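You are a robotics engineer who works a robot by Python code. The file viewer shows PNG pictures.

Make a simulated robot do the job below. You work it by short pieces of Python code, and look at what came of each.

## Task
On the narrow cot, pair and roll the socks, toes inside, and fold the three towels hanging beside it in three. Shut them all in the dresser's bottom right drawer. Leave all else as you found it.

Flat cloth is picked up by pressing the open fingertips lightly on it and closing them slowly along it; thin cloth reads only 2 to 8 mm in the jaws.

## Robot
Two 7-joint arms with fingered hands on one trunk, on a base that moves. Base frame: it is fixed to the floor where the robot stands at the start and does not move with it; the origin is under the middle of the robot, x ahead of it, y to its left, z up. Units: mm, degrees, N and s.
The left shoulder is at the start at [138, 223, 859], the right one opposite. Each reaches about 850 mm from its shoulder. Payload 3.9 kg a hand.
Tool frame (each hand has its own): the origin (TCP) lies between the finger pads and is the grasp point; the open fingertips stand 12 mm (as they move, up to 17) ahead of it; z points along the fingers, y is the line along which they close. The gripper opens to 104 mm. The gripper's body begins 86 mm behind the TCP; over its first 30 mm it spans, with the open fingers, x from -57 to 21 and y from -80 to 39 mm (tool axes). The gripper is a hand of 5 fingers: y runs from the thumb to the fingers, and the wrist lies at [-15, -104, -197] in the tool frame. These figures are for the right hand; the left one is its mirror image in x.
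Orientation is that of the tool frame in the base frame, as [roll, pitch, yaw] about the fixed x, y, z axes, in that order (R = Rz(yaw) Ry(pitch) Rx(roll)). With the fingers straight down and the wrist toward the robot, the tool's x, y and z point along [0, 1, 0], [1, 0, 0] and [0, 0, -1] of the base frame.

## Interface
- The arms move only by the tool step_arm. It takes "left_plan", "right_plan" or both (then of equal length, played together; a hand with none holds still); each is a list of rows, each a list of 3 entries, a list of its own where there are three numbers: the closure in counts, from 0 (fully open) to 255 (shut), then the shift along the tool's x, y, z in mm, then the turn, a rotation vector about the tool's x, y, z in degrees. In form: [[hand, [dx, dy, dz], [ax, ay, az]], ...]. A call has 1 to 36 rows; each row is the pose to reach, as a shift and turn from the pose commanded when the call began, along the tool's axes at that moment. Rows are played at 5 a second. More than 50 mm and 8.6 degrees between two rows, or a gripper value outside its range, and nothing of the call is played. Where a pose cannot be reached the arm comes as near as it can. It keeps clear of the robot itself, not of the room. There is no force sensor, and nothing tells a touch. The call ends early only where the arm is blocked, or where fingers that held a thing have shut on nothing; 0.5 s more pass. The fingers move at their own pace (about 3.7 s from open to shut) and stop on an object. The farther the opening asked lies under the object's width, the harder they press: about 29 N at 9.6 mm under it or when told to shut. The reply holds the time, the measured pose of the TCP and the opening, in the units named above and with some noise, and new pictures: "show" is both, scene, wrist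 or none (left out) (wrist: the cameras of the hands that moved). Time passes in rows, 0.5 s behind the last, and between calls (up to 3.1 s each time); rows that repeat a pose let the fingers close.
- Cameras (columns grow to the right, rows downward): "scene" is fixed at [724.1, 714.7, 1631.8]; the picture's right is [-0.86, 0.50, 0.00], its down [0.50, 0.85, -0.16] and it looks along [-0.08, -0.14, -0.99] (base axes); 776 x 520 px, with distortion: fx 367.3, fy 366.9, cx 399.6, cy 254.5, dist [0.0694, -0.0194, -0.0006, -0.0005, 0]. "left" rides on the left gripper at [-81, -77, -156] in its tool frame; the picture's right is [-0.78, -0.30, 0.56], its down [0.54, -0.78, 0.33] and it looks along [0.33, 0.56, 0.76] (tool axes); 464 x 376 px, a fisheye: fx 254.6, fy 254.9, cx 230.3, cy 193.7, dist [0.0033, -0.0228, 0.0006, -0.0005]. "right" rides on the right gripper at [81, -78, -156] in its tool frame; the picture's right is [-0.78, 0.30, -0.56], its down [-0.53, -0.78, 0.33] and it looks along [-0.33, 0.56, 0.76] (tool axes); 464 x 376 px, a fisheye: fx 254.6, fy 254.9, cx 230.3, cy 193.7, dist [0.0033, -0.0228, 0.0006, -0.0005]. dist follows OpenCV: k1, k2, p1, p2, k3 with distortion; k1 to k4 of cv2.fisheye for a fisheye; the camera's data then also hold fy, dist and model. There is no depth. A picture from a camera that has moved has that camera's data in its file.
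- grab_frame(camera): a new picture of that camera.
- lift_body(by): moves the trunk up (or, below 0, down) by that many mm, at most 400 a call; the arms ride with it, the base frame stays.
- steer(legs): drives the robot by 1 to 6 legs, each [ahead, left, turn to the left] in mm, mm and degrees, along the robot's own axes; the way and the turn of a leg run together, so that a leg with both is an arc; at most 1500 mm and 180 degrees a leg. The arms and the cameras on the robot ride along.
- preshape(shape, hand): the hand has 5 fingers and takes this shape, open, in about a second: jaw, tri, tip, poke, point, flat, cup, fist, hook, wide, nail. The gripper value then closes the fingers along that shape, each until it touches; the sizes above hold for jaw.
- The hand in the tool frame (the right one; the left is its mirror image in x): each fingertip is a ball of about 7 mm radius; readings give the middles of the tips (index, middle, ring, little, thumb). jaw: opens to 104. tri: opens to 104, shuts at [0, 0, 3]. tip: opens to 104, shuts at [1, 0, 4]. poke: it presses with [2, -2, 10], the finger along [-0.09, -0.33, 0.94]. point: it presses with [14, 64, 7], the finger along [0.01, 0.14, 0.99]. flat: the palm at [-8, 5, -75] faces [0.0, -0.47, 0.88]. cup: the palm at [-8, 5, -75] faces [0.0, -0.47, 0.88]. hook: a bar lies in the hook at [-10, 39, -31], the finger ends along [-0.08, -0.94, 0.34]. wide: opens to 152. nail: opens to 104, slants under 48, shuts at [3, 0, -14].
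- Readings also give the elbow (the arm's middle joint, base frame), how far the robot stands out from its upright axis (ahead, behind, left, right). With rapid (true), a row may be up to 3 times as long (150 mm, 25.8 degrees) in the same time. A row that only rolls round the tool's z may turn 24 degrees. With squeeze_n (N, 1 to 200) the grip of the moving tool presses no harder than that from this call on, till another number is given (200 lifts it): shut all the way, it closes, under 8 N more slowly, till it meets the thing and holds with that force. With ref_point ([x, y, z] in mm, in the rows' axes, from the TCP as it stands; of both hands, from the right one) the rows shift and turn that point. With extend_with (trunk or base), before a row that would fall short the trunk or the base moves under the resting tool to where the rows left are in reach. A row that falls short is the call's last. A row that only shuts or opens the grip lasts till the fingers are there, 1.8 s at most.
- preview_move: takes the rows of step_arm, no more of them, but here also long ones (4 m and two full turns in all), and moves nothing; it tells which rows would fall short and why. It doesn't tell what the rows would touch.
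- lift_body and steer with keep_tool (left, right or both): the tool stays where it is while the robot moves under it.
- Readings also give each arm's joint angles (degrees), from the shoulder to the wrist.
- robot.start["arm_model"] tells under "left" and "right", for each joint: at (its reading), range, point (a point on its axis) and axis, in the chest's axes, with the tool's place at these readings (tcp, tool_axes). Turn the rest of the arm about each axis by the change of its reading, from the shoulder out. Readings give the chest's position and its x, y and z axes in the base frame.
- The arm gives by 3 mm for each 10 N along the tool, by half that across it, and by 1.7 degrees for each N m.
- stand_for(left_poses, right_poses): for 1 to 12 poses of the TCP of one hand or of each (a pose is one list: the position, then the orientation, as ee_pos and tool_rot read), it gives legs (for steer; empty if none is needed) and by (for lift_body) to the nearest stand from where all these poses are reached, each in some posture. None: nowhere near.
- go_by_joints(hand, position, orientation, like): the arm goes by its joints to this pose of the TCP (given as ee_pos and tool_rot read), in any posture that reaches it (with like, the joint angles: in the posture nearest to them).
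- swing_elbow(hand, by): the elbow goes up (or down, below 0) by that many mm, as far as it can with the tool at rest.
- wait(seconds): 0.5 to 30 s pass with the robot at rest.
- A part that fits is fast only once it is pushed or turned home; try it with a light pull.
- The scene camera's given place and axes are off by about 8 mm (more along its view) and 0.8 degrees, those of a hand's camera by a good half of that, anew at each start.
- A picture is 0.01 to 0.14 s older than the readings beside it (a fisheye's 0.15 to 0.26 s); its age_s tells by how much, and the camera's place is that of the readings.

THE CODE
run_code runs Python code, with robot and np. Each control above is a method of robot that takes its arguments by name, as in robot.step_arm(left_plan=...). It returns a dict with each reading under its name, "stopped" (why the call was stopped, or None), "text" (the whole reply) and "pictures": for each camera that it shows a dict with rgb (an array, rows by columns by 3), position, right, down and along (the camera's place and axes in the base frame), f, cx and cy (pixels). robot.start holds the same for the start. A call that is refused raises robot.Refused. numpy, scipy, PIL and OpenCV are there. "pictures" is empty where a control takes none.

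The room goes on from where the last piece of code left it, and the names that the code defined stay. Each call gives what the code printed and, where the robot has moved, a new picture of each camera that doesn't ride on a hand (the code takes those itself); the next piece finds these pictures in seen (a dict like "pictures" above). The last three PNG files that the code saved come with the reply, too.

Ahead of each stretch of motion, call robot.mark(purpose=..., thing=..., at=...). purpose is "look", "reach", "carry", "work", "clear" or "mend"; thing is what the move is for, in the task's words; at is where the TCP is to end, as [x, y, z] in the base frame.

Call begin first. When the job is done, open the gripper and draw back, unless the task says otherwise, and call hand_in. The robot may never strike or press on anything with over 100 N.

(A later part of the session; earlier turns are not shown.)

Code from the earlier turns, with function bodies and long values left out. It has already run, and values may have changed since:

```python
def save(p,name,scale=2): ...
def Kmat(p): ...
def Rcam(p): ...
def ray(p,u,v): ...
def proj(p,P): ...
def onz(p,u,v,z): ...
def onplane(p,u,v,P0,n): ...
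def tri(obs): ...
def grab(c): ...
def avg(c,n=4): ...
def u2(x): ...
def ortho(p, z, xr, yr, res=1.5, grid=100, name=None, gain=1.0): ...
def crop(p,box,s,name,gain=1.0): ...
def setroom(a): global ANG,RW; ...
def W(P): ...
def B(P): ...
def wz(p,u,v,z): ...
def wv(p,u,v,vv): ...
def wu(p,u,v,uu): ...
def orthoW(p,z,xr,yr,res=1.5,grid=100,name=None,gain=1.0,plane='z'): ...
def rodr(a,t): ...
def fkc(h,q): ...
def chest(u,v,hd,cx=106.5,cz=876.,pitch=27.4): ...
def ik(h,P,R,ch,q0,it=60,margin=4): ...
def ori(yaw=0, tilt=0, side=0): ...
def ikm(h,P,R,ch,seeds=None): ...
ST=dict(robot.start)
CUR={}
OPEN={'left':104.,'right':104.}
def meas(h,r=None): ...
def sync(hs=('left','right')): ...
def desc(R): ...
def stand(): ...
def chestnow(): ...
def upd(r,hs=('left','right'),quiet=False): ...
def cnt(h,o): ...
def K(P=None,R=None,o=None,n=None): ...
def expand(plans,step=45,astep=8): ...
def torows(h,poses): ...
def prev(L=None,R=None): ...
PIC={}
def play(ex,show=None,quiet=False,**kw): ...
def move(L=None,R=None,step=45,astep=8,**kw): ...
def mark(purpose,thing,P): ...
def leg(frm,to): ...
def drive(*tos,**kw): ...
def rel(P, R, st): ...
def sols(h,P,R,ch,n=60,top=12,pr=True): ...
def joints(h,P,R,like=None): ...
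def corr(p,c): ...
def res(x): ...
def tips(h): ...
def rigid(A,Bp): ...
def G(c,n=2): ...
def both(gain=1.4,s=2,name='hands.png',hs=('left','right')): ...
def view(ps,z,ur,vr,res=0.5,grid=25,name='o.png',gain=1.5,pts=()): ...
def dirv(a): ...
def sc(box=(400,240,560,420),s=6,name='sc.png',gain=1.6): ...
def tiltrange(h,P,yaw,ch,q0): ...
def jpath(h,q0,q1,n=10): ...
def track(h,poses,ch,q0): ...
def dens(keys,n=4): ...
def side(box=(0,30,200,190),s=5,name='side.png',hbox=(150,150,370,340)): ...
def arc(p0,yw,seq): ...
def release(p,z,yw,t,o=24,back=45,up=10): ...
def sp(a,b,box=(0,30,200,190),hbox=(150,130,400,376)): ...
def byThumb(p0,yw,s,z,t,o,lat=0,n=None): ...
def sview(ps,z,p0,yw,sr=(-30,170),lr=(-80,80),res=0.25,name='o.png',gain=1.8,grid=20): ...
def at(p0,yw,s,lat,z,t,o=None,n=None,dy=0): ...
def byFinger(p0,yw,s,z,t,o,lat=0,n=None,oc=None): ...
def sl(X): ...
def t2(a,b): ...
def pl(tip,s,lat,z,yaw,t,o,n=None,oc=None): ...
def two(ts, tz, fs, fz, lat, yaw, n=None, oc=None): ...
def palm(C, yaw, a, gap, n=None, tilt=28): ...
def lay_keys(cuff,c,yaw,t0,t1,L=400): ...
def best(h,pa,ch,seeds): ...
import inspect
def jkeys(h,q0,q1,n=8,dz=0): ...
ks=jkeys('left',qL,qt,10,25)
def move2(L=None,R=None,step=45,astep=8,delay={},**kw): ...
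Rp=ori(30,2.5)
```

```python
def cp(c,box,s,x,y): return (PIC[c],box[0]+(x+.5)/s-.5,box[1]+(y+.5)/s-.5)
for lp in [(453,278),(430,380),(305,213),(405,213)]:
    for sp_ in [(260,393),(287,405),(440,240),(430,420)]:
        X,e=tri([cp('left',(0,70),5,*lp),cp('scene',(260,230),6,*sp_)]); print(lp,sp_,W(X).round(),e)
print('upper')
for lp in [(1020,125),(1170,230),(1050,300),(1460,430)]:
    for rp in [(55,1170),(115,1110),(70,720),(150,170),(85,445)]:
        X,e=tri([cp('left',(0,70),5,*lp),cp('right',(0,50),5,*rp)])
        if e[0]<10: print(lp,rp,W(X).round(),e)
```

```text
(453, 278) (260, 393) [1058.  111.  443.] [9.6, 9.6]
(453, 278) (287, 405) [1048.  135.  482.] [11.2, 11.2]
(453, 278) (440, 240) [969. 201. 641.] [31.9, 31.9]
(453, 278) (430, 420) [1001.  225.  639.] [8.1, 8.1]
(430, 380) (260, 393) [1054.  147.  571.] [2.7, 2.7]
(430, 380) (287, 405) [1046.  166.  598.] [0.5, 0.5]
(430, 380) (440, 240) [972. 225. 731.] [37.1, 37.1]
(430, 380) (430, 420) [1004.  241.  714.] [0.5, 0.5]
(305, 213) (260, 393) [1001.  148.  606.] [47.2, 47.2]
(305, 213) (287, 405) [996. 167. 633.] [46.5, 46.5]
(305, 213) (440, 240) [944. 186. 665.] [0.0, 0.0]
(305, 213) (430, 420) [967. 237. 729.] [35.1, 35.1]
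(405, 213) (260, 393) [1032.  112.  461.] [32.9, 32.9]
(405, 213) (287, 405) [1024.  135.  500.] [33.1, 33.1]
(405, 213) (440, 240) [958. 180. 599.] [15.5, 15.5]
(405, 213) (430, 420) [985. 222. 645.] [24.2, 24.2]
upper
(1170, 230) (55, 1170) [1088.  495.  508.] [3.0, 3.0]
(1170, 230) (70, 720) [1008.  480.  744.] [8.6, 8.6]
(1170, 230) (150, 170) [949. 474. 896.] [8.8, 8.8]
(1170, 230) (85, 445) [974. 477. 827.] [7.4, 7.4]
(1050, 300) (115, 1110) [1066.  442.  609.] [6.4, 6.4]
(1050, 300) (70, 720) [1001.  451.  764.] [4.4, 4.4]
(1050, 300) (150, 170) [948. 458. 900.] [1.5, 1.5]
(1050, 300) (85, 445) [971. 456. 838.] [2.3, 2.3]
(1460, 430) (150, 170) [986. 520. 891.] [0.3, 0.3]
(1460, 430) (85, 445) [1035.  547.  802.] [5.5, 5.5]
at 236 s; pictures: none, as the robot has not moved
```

```python
ks=[K((1025,295,855),ori(12,50)),K((1008,284,795),ori(12,48)),K((945,242,705),ori(20,42)),K((860,186,605),ori(38,33)),K((782,134,520),ori(55,22)),K((738,104,470),ori(62,10))]
r=prev(R=ks)
if 'every row' in r['text']:
    mark('carry','lower red sock',(738,104,470))
    r=move(R=ks,step=28)
    for c in ('left','right','scene'): PIC[c]=G(c,3)
    view([PIC['scene'],PIC['left']],452,(650,1150),(0,450),res=0.5,grid=50,name='o.png',gain=1.6)
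    both()
```

```text
every row is in reach
right fingertips at the last pose, as now bent (base frame): [[643.0, 388.0, 468.0], [656.0, 382.0, 469.0], [673.0, 375.0, 470.0], [688.0, 375.0, 483.0], [643.0, 372.0, 470.0]]
t=242.3 stand=[271.2  45.4   0.1] chestz=876.1
 right: P=[737.9 104.8 469.7] err=[-0.1  0.8 -0.3] yaw62 z[0.08, 0.15, -0.99] open=5.6 elbow=[ 710. -293.  783.] q=[105, 23, -119, 114, 14, -36, 72]
at 242 s; pictures: scene, o.png, hands.png
```

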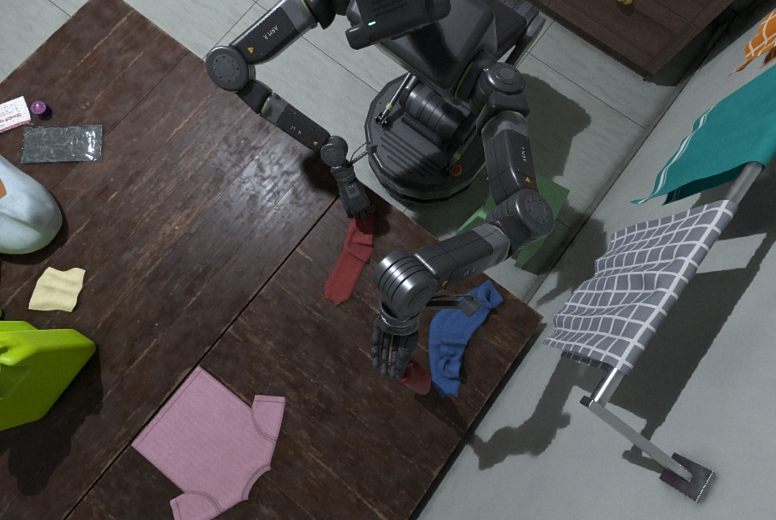

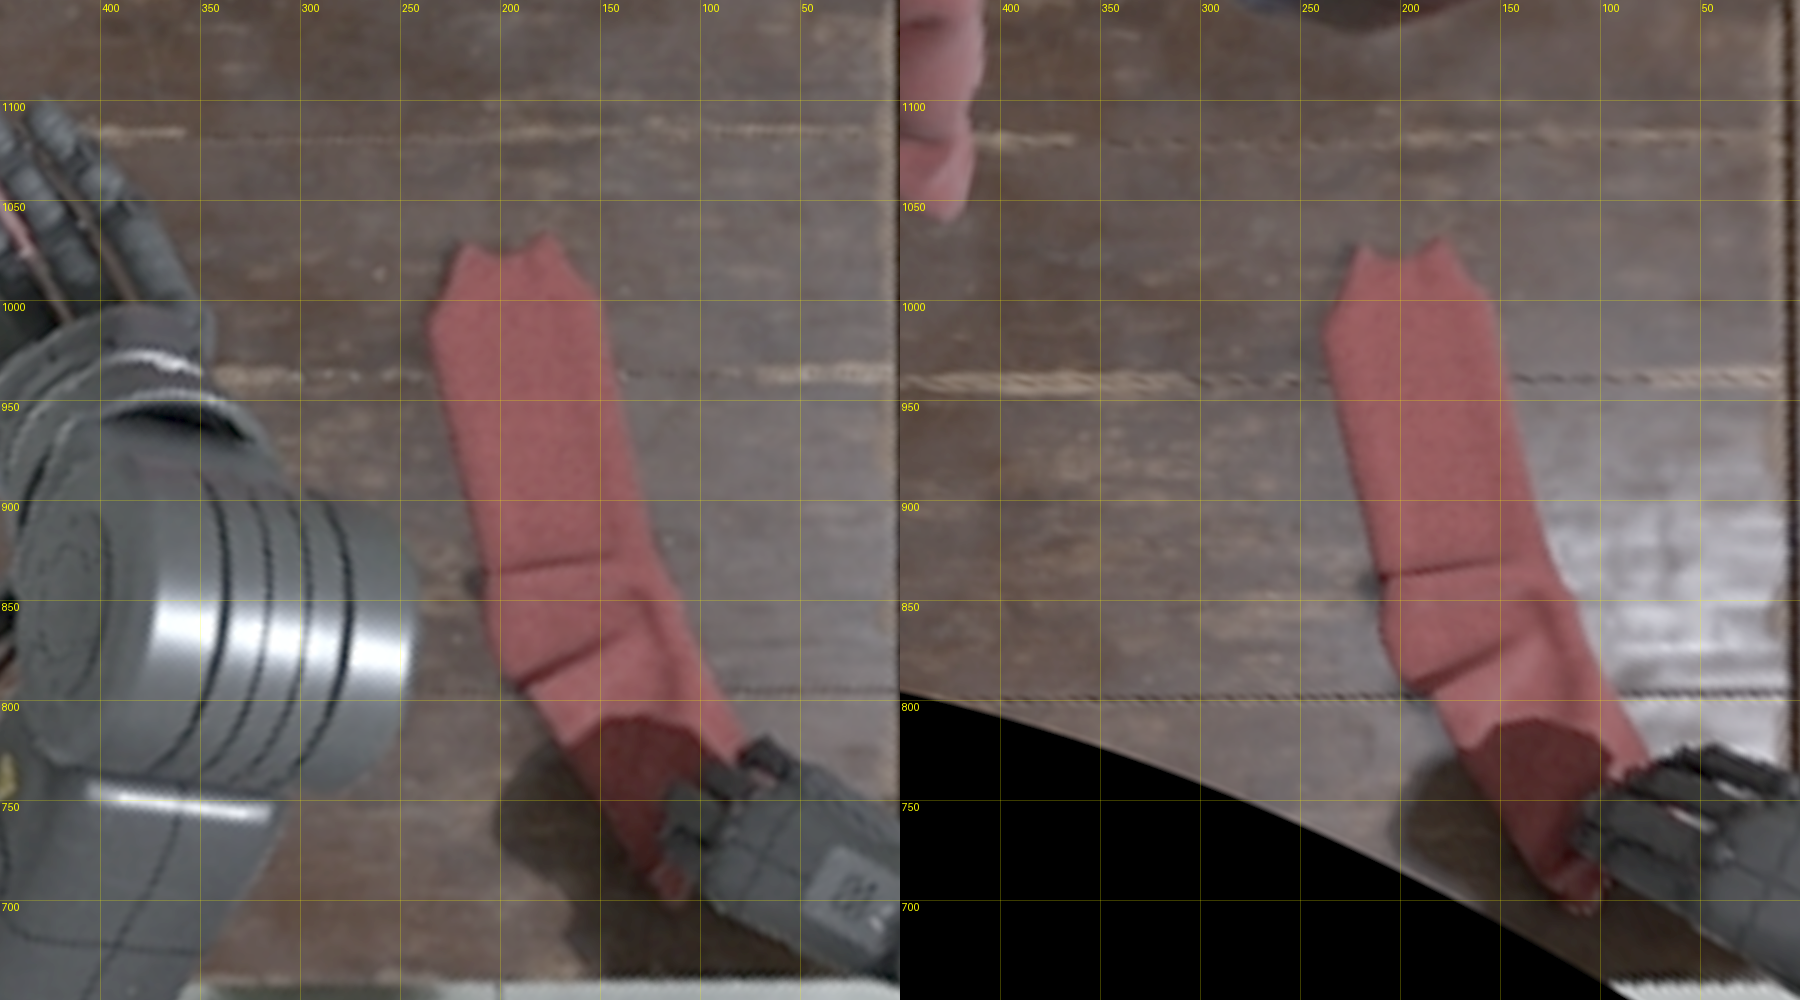

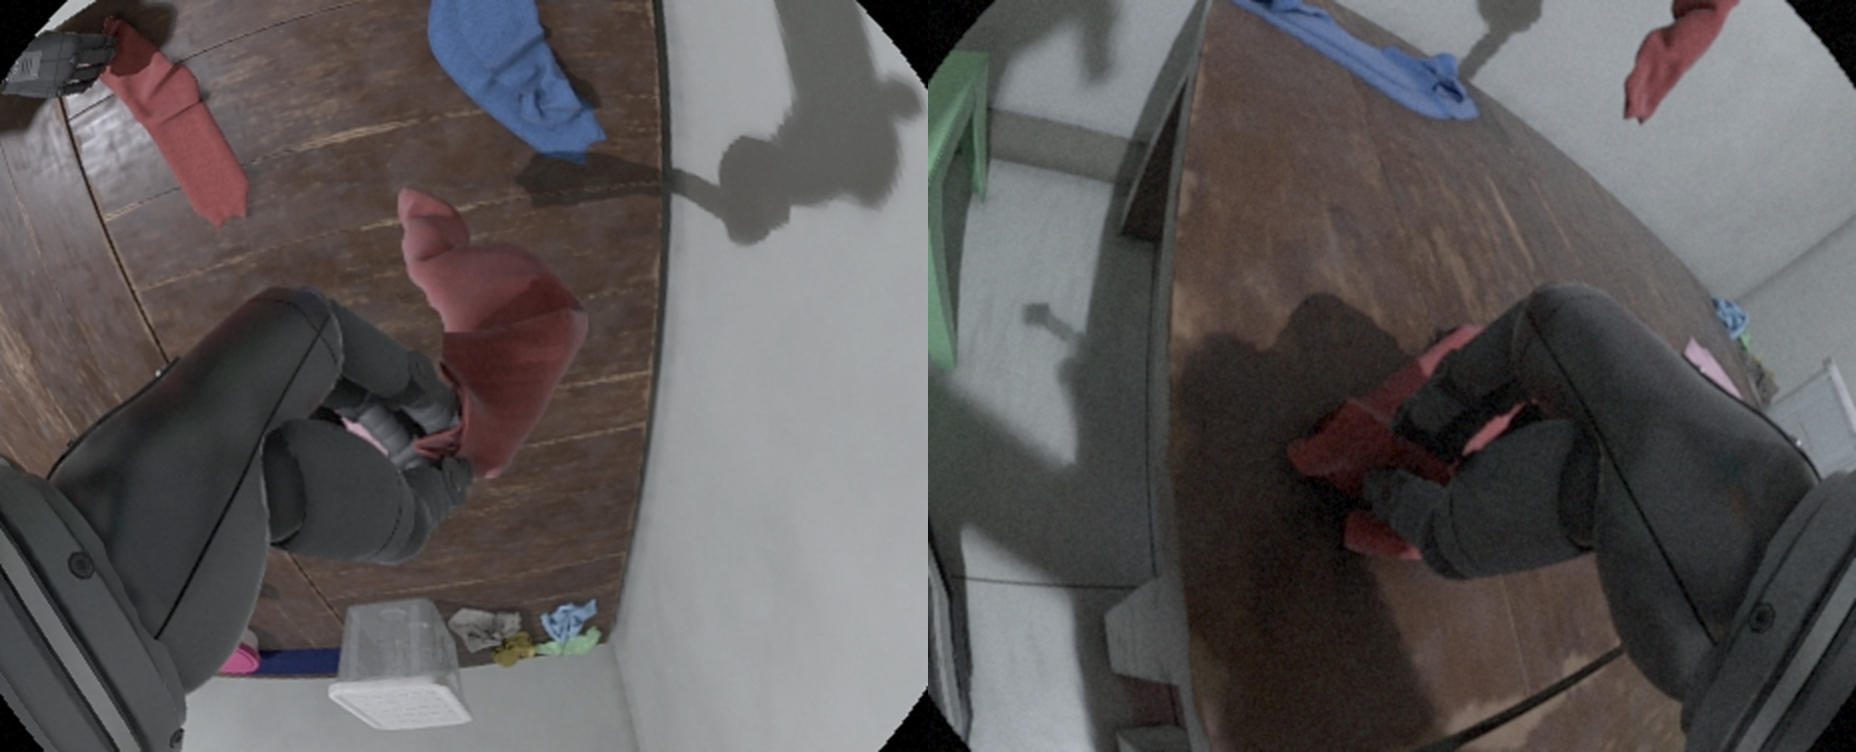

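```python
mark('clear','lower red sock',(900,-90,560))
r=move(R=[K((735,101,466),ori(48,4),n=2),K((728,95,467),ori(42,3),44,n=7),K((730,88,505),ori(44,8),48),K((800,0,550),ori(52,18)),K((900,-90,560),ori(58,28))])
for c in ('left','right','scene'): PIC[c]=G(c,4)
view([PIC['scene'],PIC['left']],452,(650,1150),(0,450),res=0.5,grid=50,name='o.png',gain=1.6)
both()
```

```text
t=246.0 stand=[271.2  45.4   0.1] chestz=875.5
 right: P=[899.2 -90.2 559.9] err=[-0.8 -0.2 -0.1] yaw58 z[0.25, 0.4, -0.88] open=45.1 elbow=[ 615. -436.  833.] q=[112, 54, -115, 99, 8, 10, 68]
at 246 s; pictures: scene, o.png, hands.png
```

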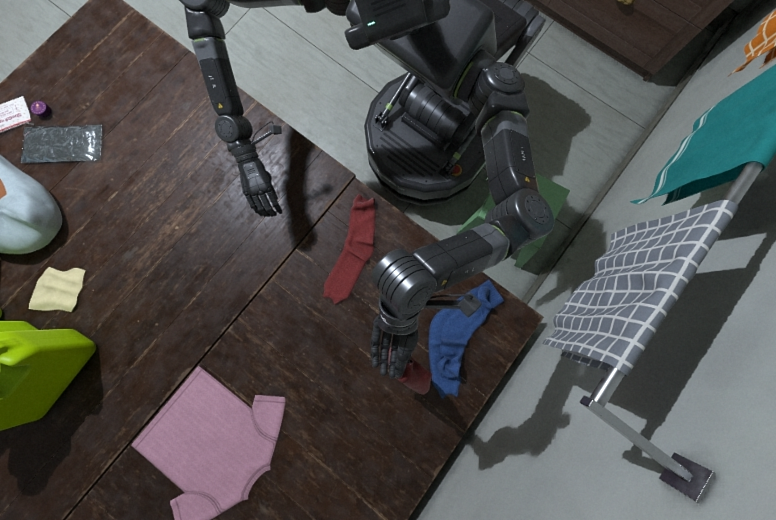

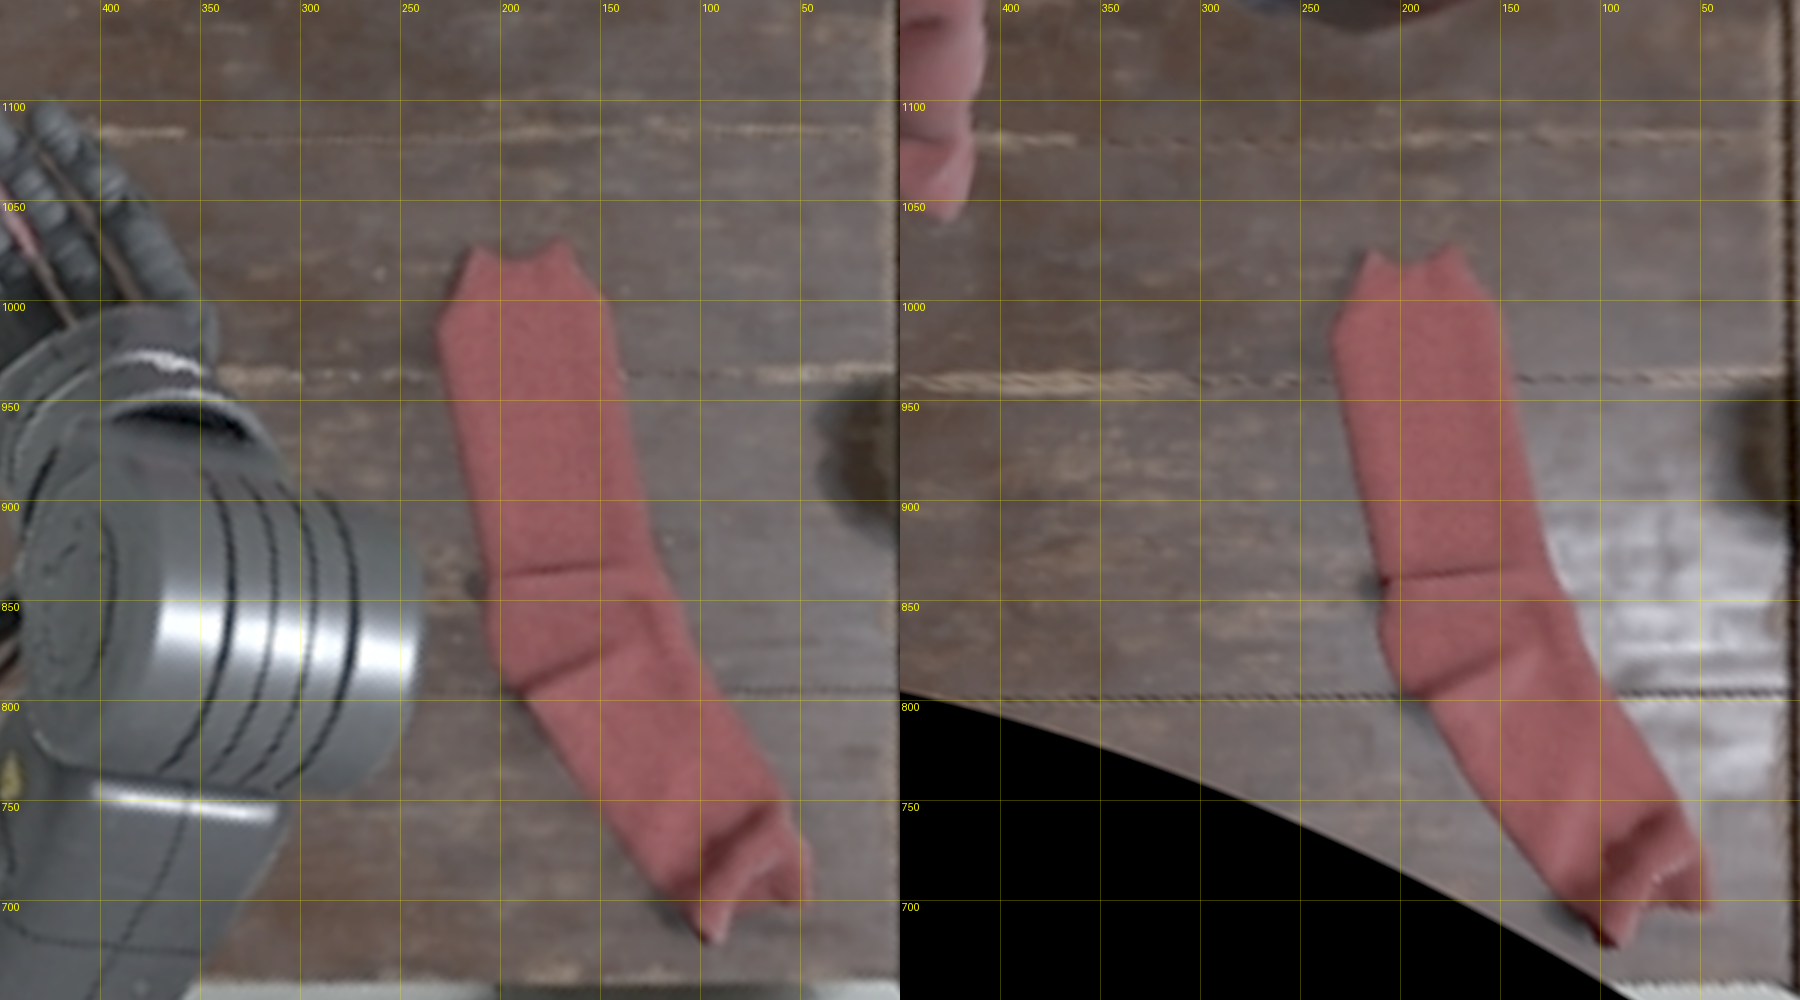

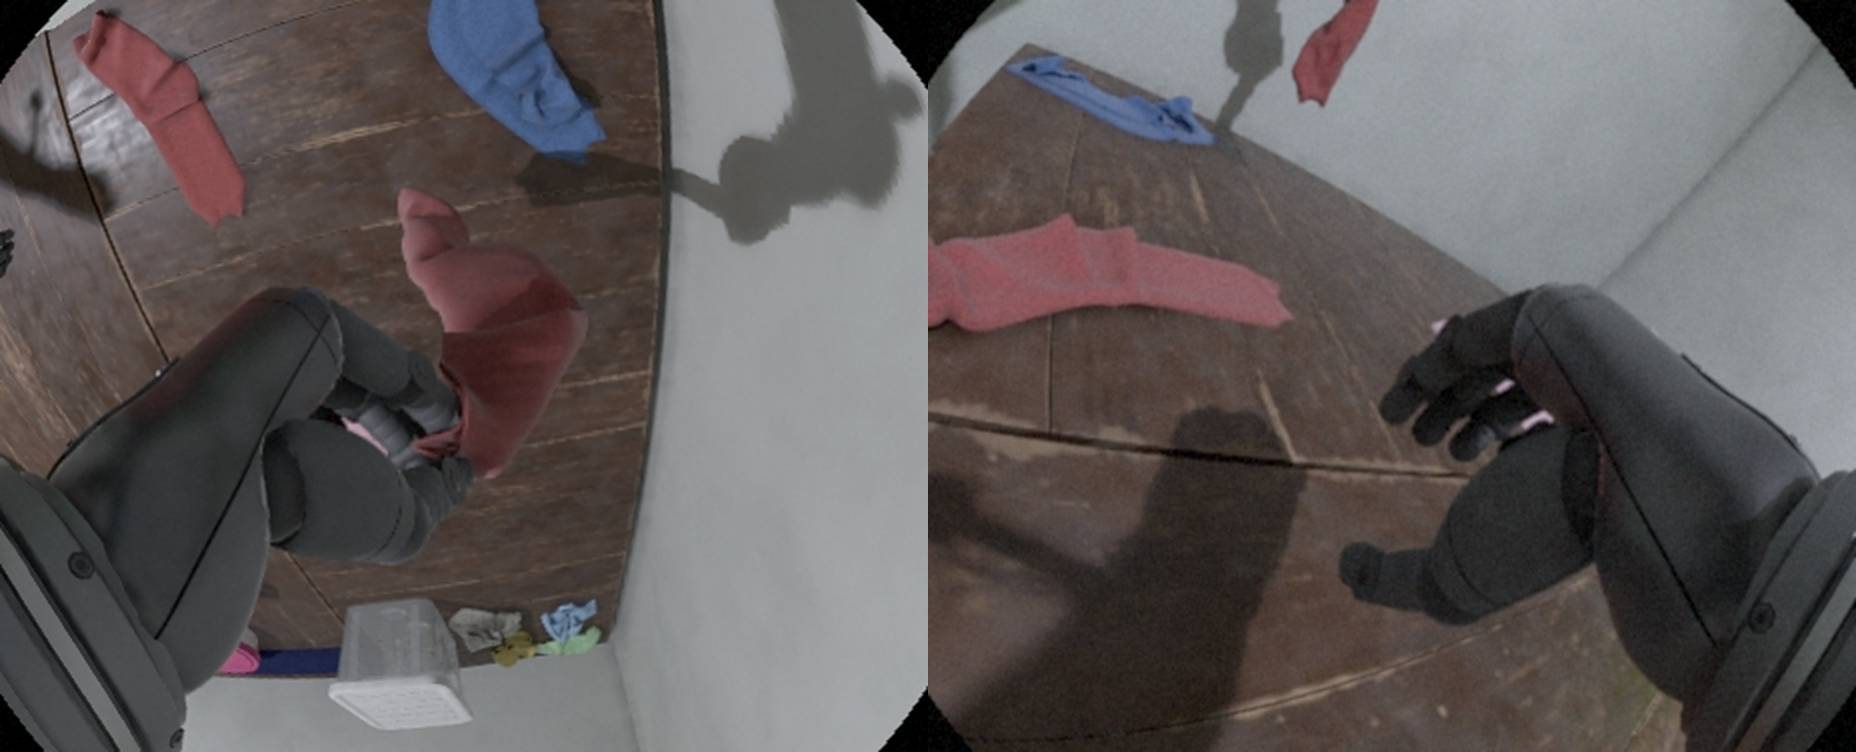

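```python
PIC['right']=G('right',8); PIC['left']=G('left',6)
crop(PIC['right'],(160,0,250,70),12,'a.png',1.6)
crop(PIC['left'],(180,80,310,250),6,'b.png',1.6)
for rp in [(186,50),(198,52.5)]:
    o,d=ray(PIC['right'],*rp)
    for z in (540,560,580,600): 
        X=o+d*(z-o[2])/d[2] if abs(d[2])>1e-3 else o
    for v in (420,450,480,510):
        X=wv(PIC['right'],*rp,v); print(rp,X.round(),proj(PIC['left'],B(X)[None]).round(1))
```

```text
(186, 50) [1022.  420.  601.] [[195.  106.3]]
(186, 50) [1036.  450.  598.] [[211.8 109.3]]
(186, 50) [1049.  480.  595.] [[228.2 112.5]]
(186, 50) [1063.  510.  592.] [[244.  115.8]]
(198, 52.5) [1053.  420.  612.] [[198.2 122.9]]
(198, 52.5) [1068.  450.  609.] [[215.  126.6]]
(198, 52.5) [1083.  480.  607.] [[231.3 130.4]]
(198, 52.5) [1098.  510.  604.] [[247.  134.2]]
at 246 s; pictures: a.png, b.png
```

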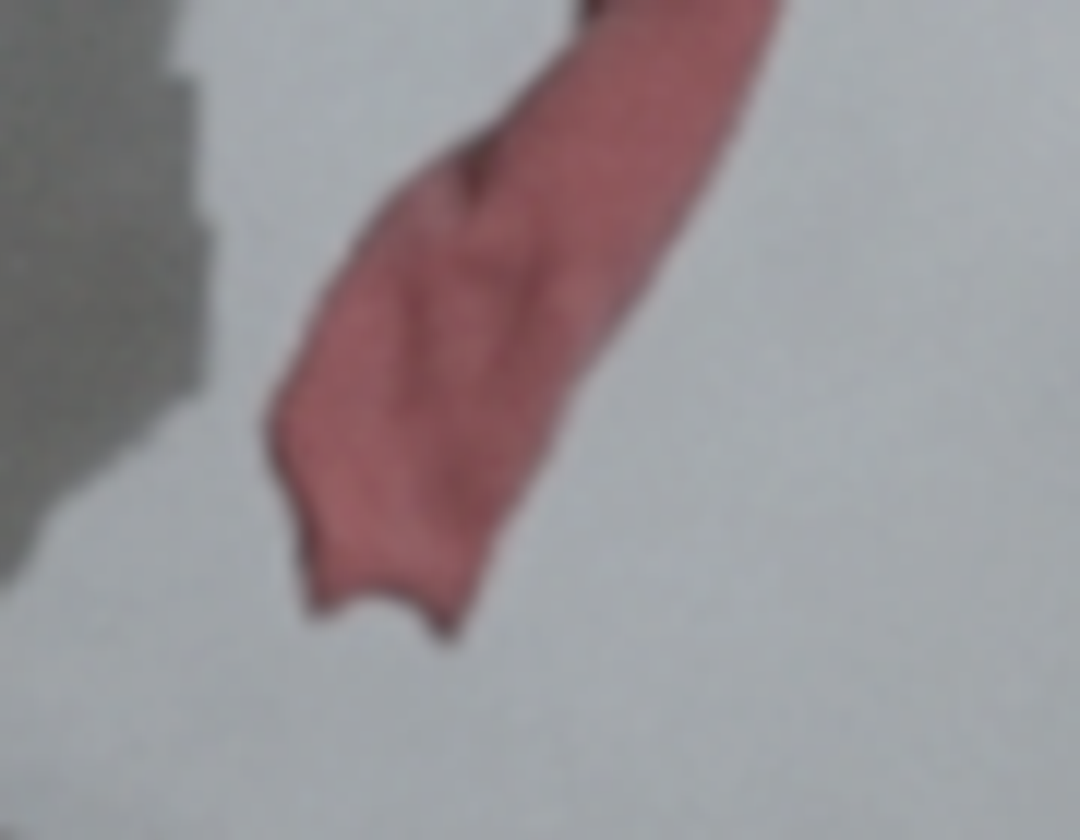

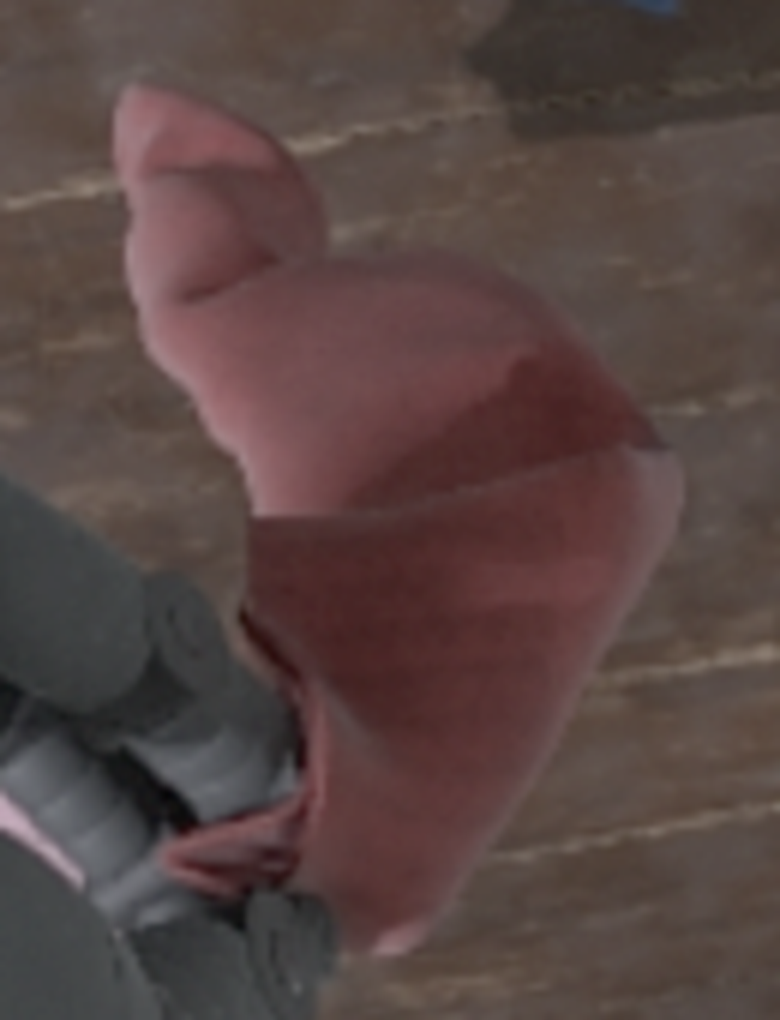

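```python
ks=[K((1095,385,850),ori(-172,-70)),K((1100,352,790),ori(-175,-70)),K((1082,298,745),ori(-175,-68)),K((1030,265,738),ori(-172,-66)),K((965,234,738),ori(-168,-64))]
r=prev(L=ks+[K((860,190,640),ori(-160,-52)),K((770,140,530),ori(-152,-40)),K((705,95,475),ori(-148,-32))])
ch=chestnow(); 
print(track('left',[(k['P'],k['R']) for k in ks+[K((860,190,640),ori(-160,-52)),K((770,140,530),ori(-152,-40)),K((705,95,475),ori(-148,-32))]],ch,ST['left_joint angles']))
```

```text
every row is in reach
left fingertips at the last pose, as now bent (base frame): [[607.0, 353.0, 466.0], [625.0, 345.0, 472.0], [638.0, 335.0, 474.0], [646.0, 319.0, 483.0], [615.0, 349.0, 475.0]]
(0, 15, 445, [array([ 125.1,   36.2,  -71.9,   60. ,   67.3,  -83.9, -151. ]), array([ 118.9,   36.4,  -73.1,   65.4,   65.9,  -78.6, -147.7]), array([ 115.2,   34.4,  -75.1,   72.8,   63.5,  -79.2, -137.9]), array([ 114.6,   36.1,  -75.7,   86.2,   62.8,  -86.1, -124.5]), array([ 114.7,   36.6,  -75.5,   99.6,   64. ,  -94.8, -109.4]), array([105. ,  33.8, -77.8, 111.9,  67.2, -99.8, -86.2]), array([ 91.9,  28.3, -82.4, 114. ,  64.8, -95.5, -69. ]), array([ 83.7,  23.1, -85.2, 113.3,  62.5, -91.3, -60.2])])
at 246 s; pictures: scene
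```

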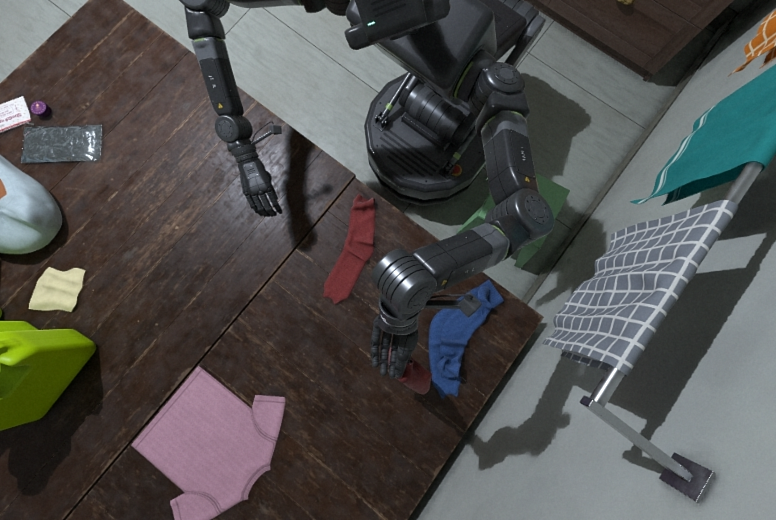

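```python
mark('carry','upper red sock',(1000,250,738))
r=move(L=ks[:4]+[K((1000,250,738),ori(-170,-65))],step=30)
def look3(ur=(850,1200),vr=(80,400),z=453,res=0.5,rbox=(0,0,260,220),cams=('scene','left')):
    for c in ('left','right','scene'): PIC[c]=G(c,4)
    view([PIC[c] for c in cams],z,ur,vr,res=res,grid=50,name='o.png',gain=1.6)
    crop(PIC['right'],rbox,5,'a.png',1.5)
look3()
```

```text
t=250.4 stand=[271.2  45.4   0.1] chestz=876.1
 left: P=[999.2 248.4 738.5] err=[-0.8 -1.6  0.5] yaw-170 z[0.89, 0.16, -0.42] open=0.0 elbow=[686. 445. 851.] q=[115, 36, -75, 93, 63, -91, -117]
at 251 s; pictures: scene, o.png, a.png
```

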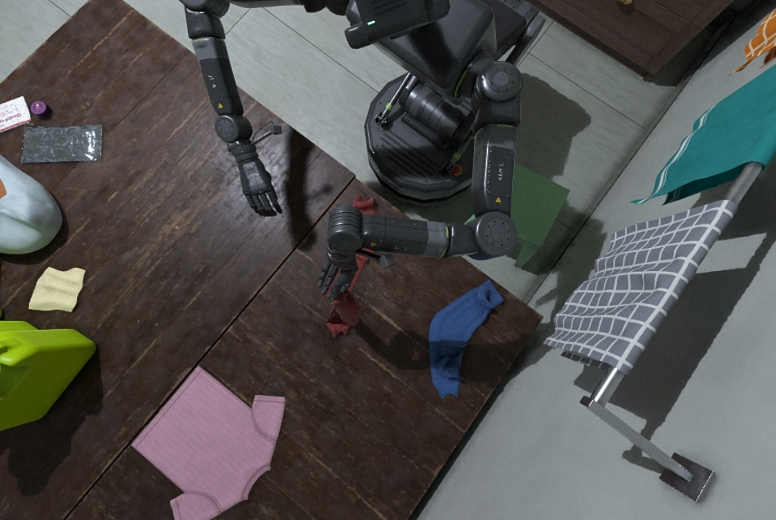

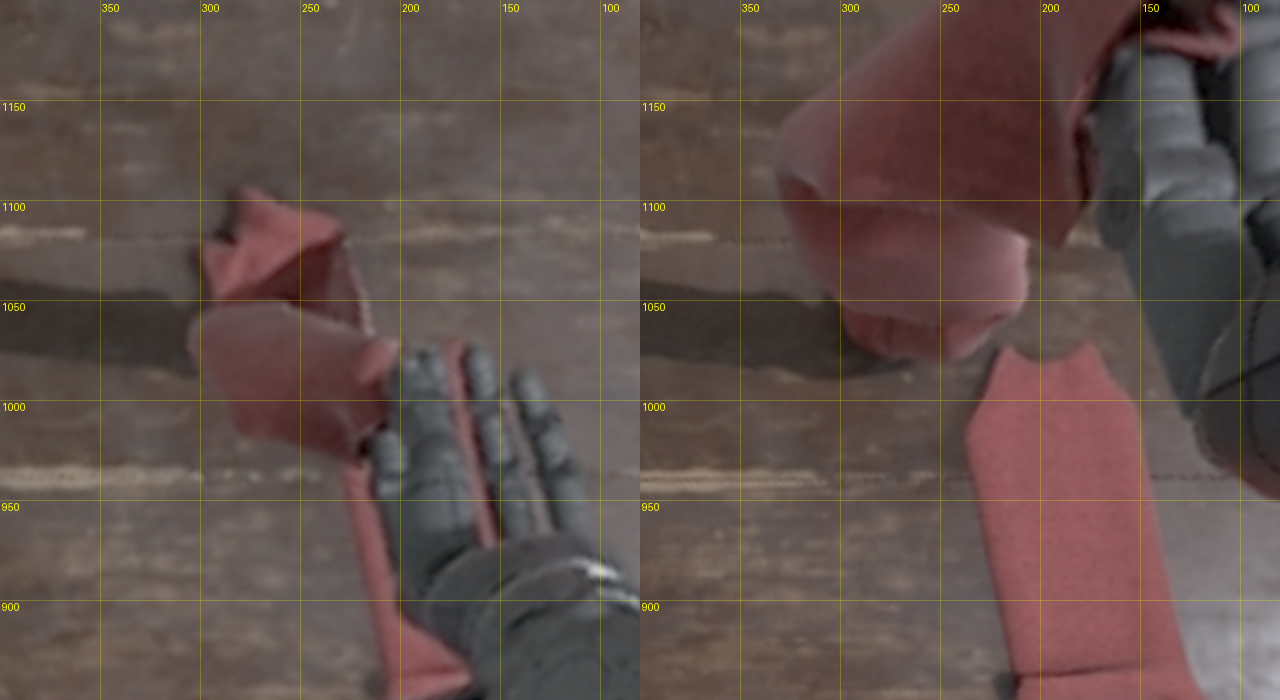

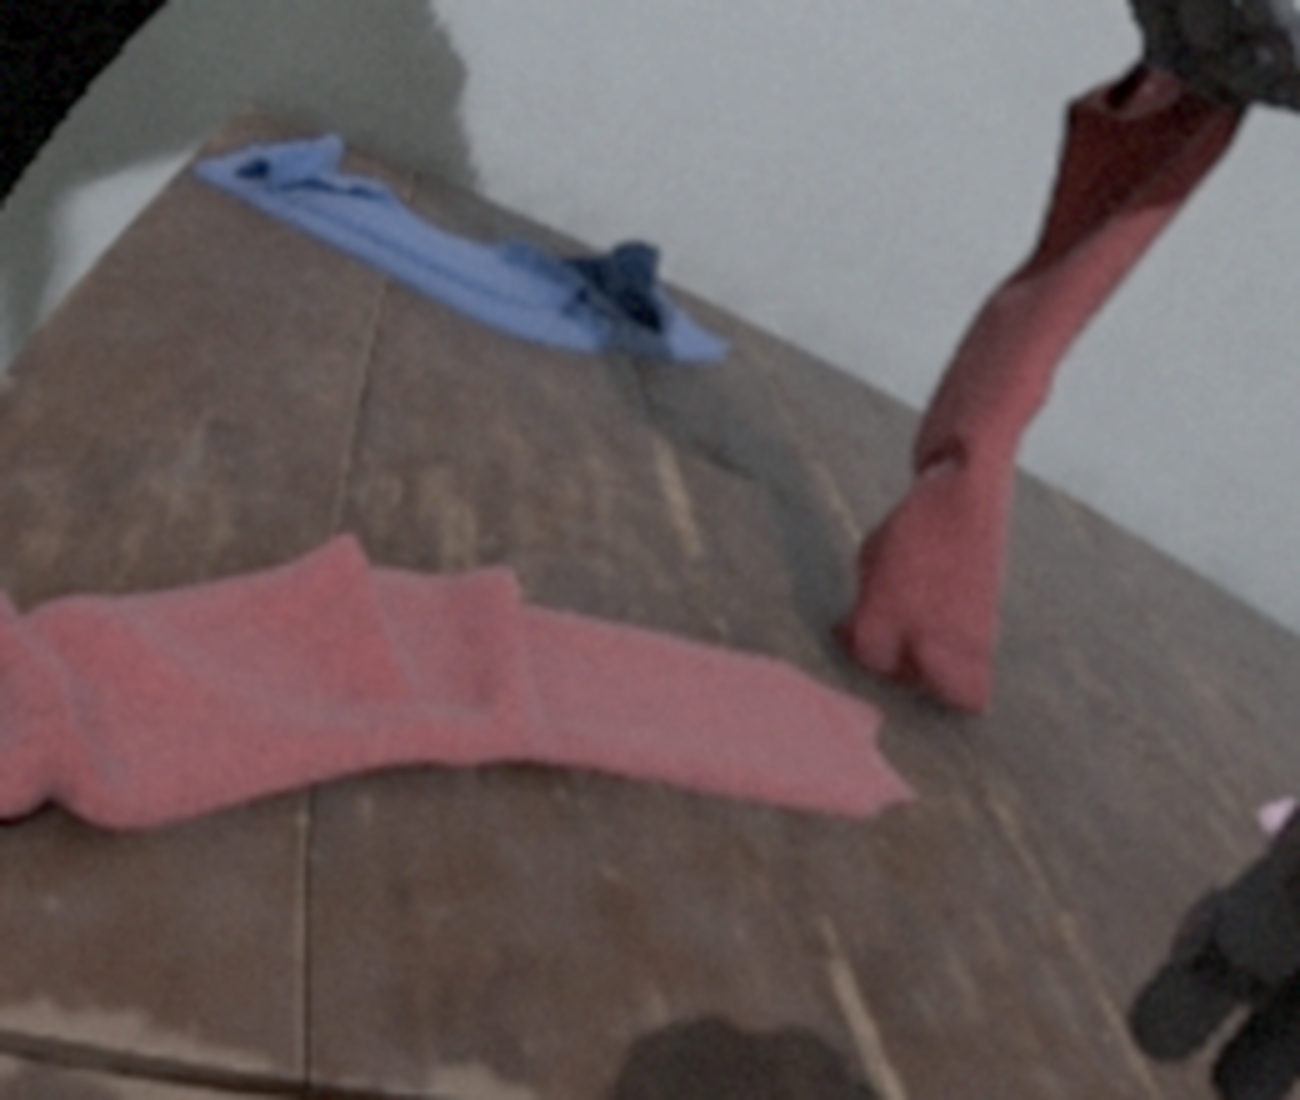

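```python
ks=[K((1015,190,732),ori(-190,-65)),K((995,160,722),ori(-200,-63)),K((945,160,710),ori(-200,-61))]
r=prev(L=ks)
if 'every row' in r['text']:
    mark('carry','upper red sock',(945,160,710))
    r=move(L=ks,step=25); look3()
```

```text
every row is in reach
left fingertips at the last pose, as now bent (base frame): [[814.0, 512.0, 699.0], [816.0, 492.0, 707.0], [815.0, 476.0, 709.0], [804.0, 460.0, 713.0], [811.0, 503.0, 708.0]]
t=252.9 stand=[271.2  45.4   0.1] chestz=875.5
 left: P=[944.2 159.6 710.7] err=[-0.8 -0.4  0.7] yaw160 z[0.82, -0.3, -0.48] open=0.0 elbow=[681. 450. 837.] q=[112, 38, -75, 104, 71, -85, -135]
at 254 s; pictures: scene, o.png, a.png
```

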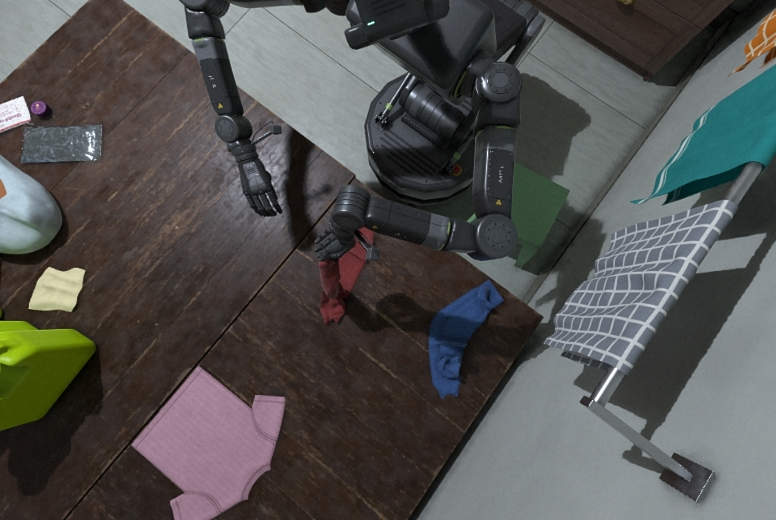

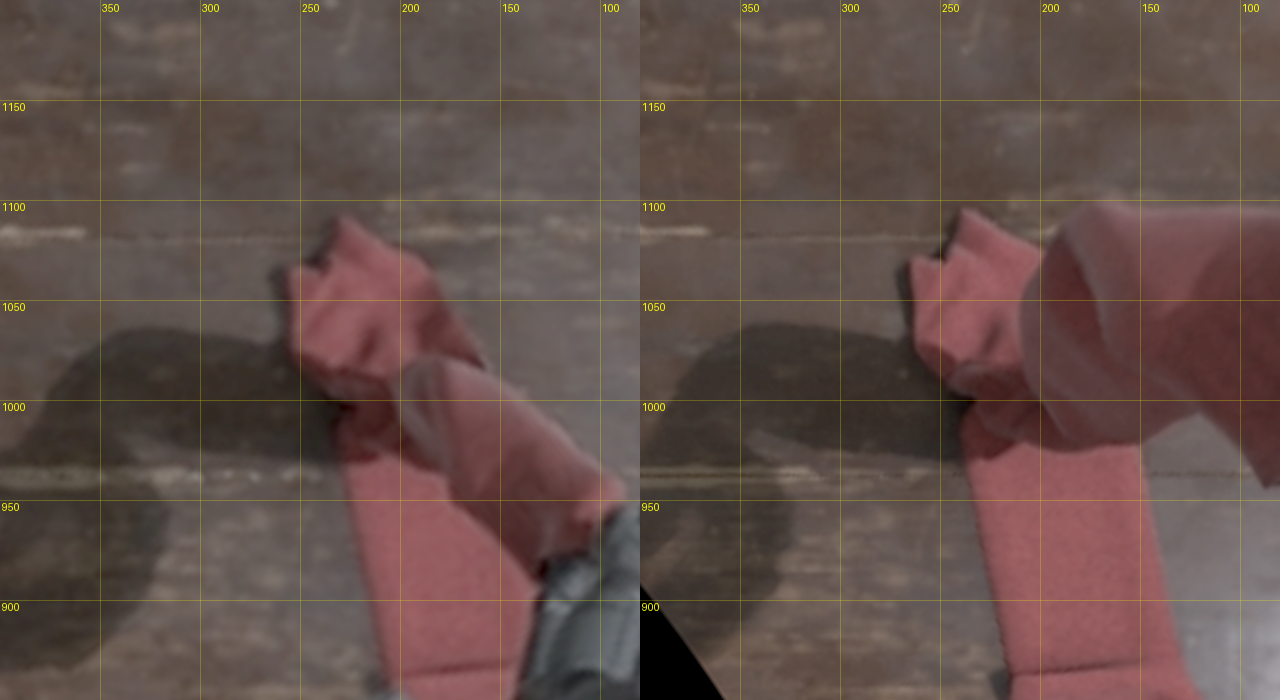

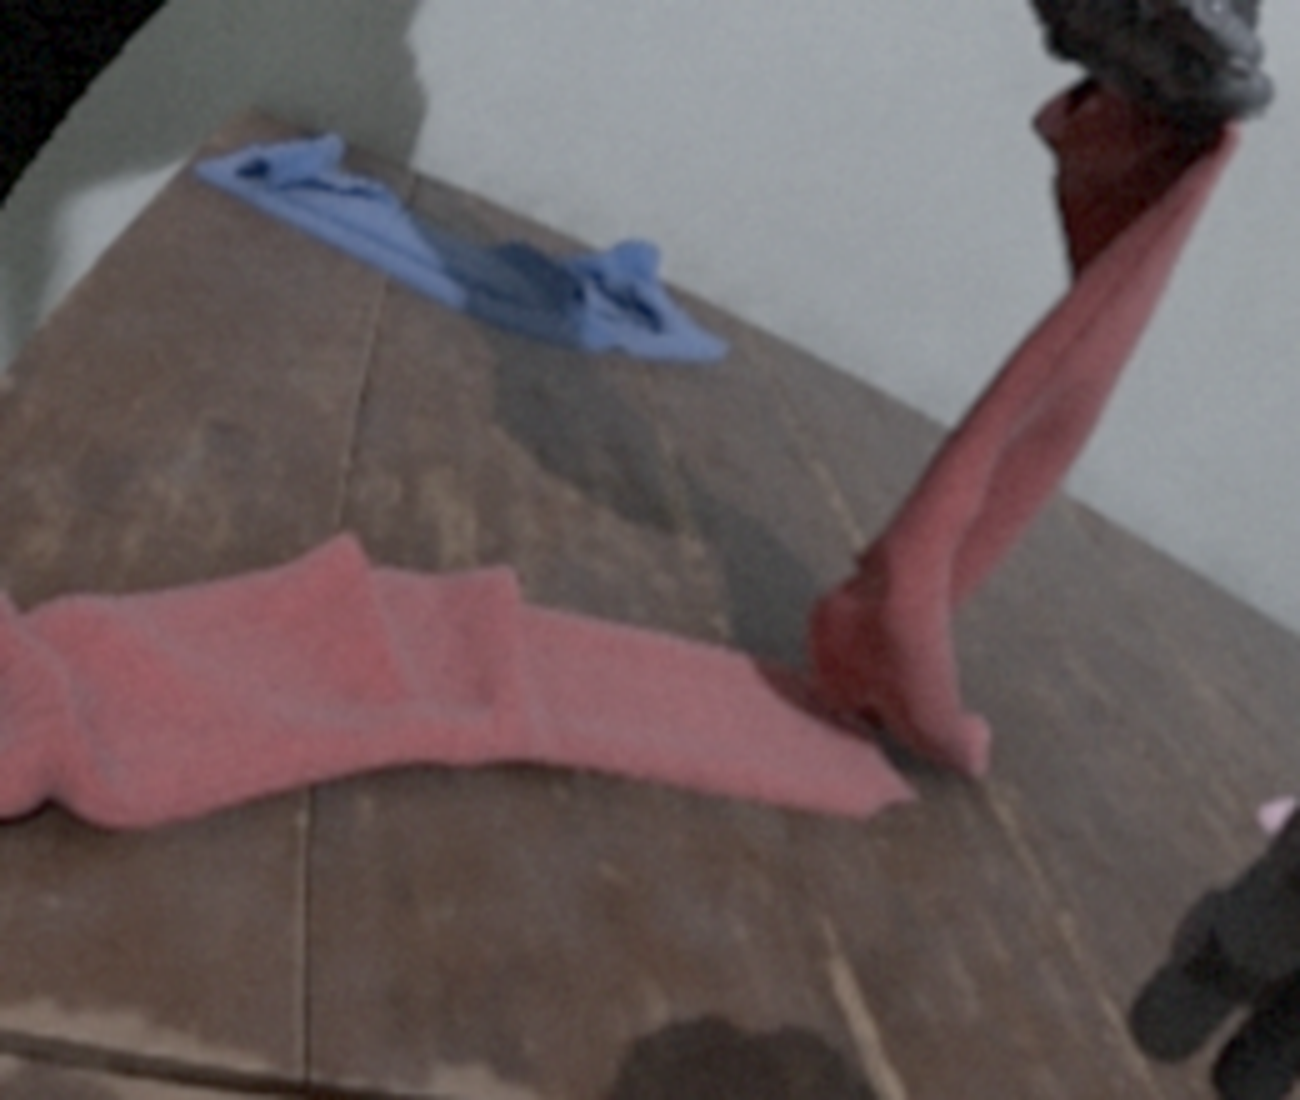

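```python
ks=[K((900,138,708),ori(-195,-58)),K((868,160,700),ori(-190,-56)),K((848,185,685),ori(-185,-54))]
r=prev(L=ks)
if 'every row' in r['text']:
    mark('carry','upper red sock',(848,185,685))
    r=move(L=ks,step=20); look3(ur=(750,1120),vr=(50,350))
```

```text
every row is in reach
left fingertips at the last pose, as now bent (base frame): [[711.0, 498.0, 674.0], [719.0, 479.0, 682.0], [723.0, 464.0, 684.0], [717.0, 445.0, 689.0], [712.0, 489.0, 683.0]]
t=256.0 stand=[271.2  45.4   0.1] chestz=875.5
 left: P=[847.2 184.2 685.4] err=[-0.8 -0.8  0.4] yaw175 z[0.81, -0.07, -0.59] open=0.0 elbow=[669. 466. 829.] q=[110, 41, -75, 121, 74, -96, -108]
at 257 s; pictures: scene, o.png, a.png
```

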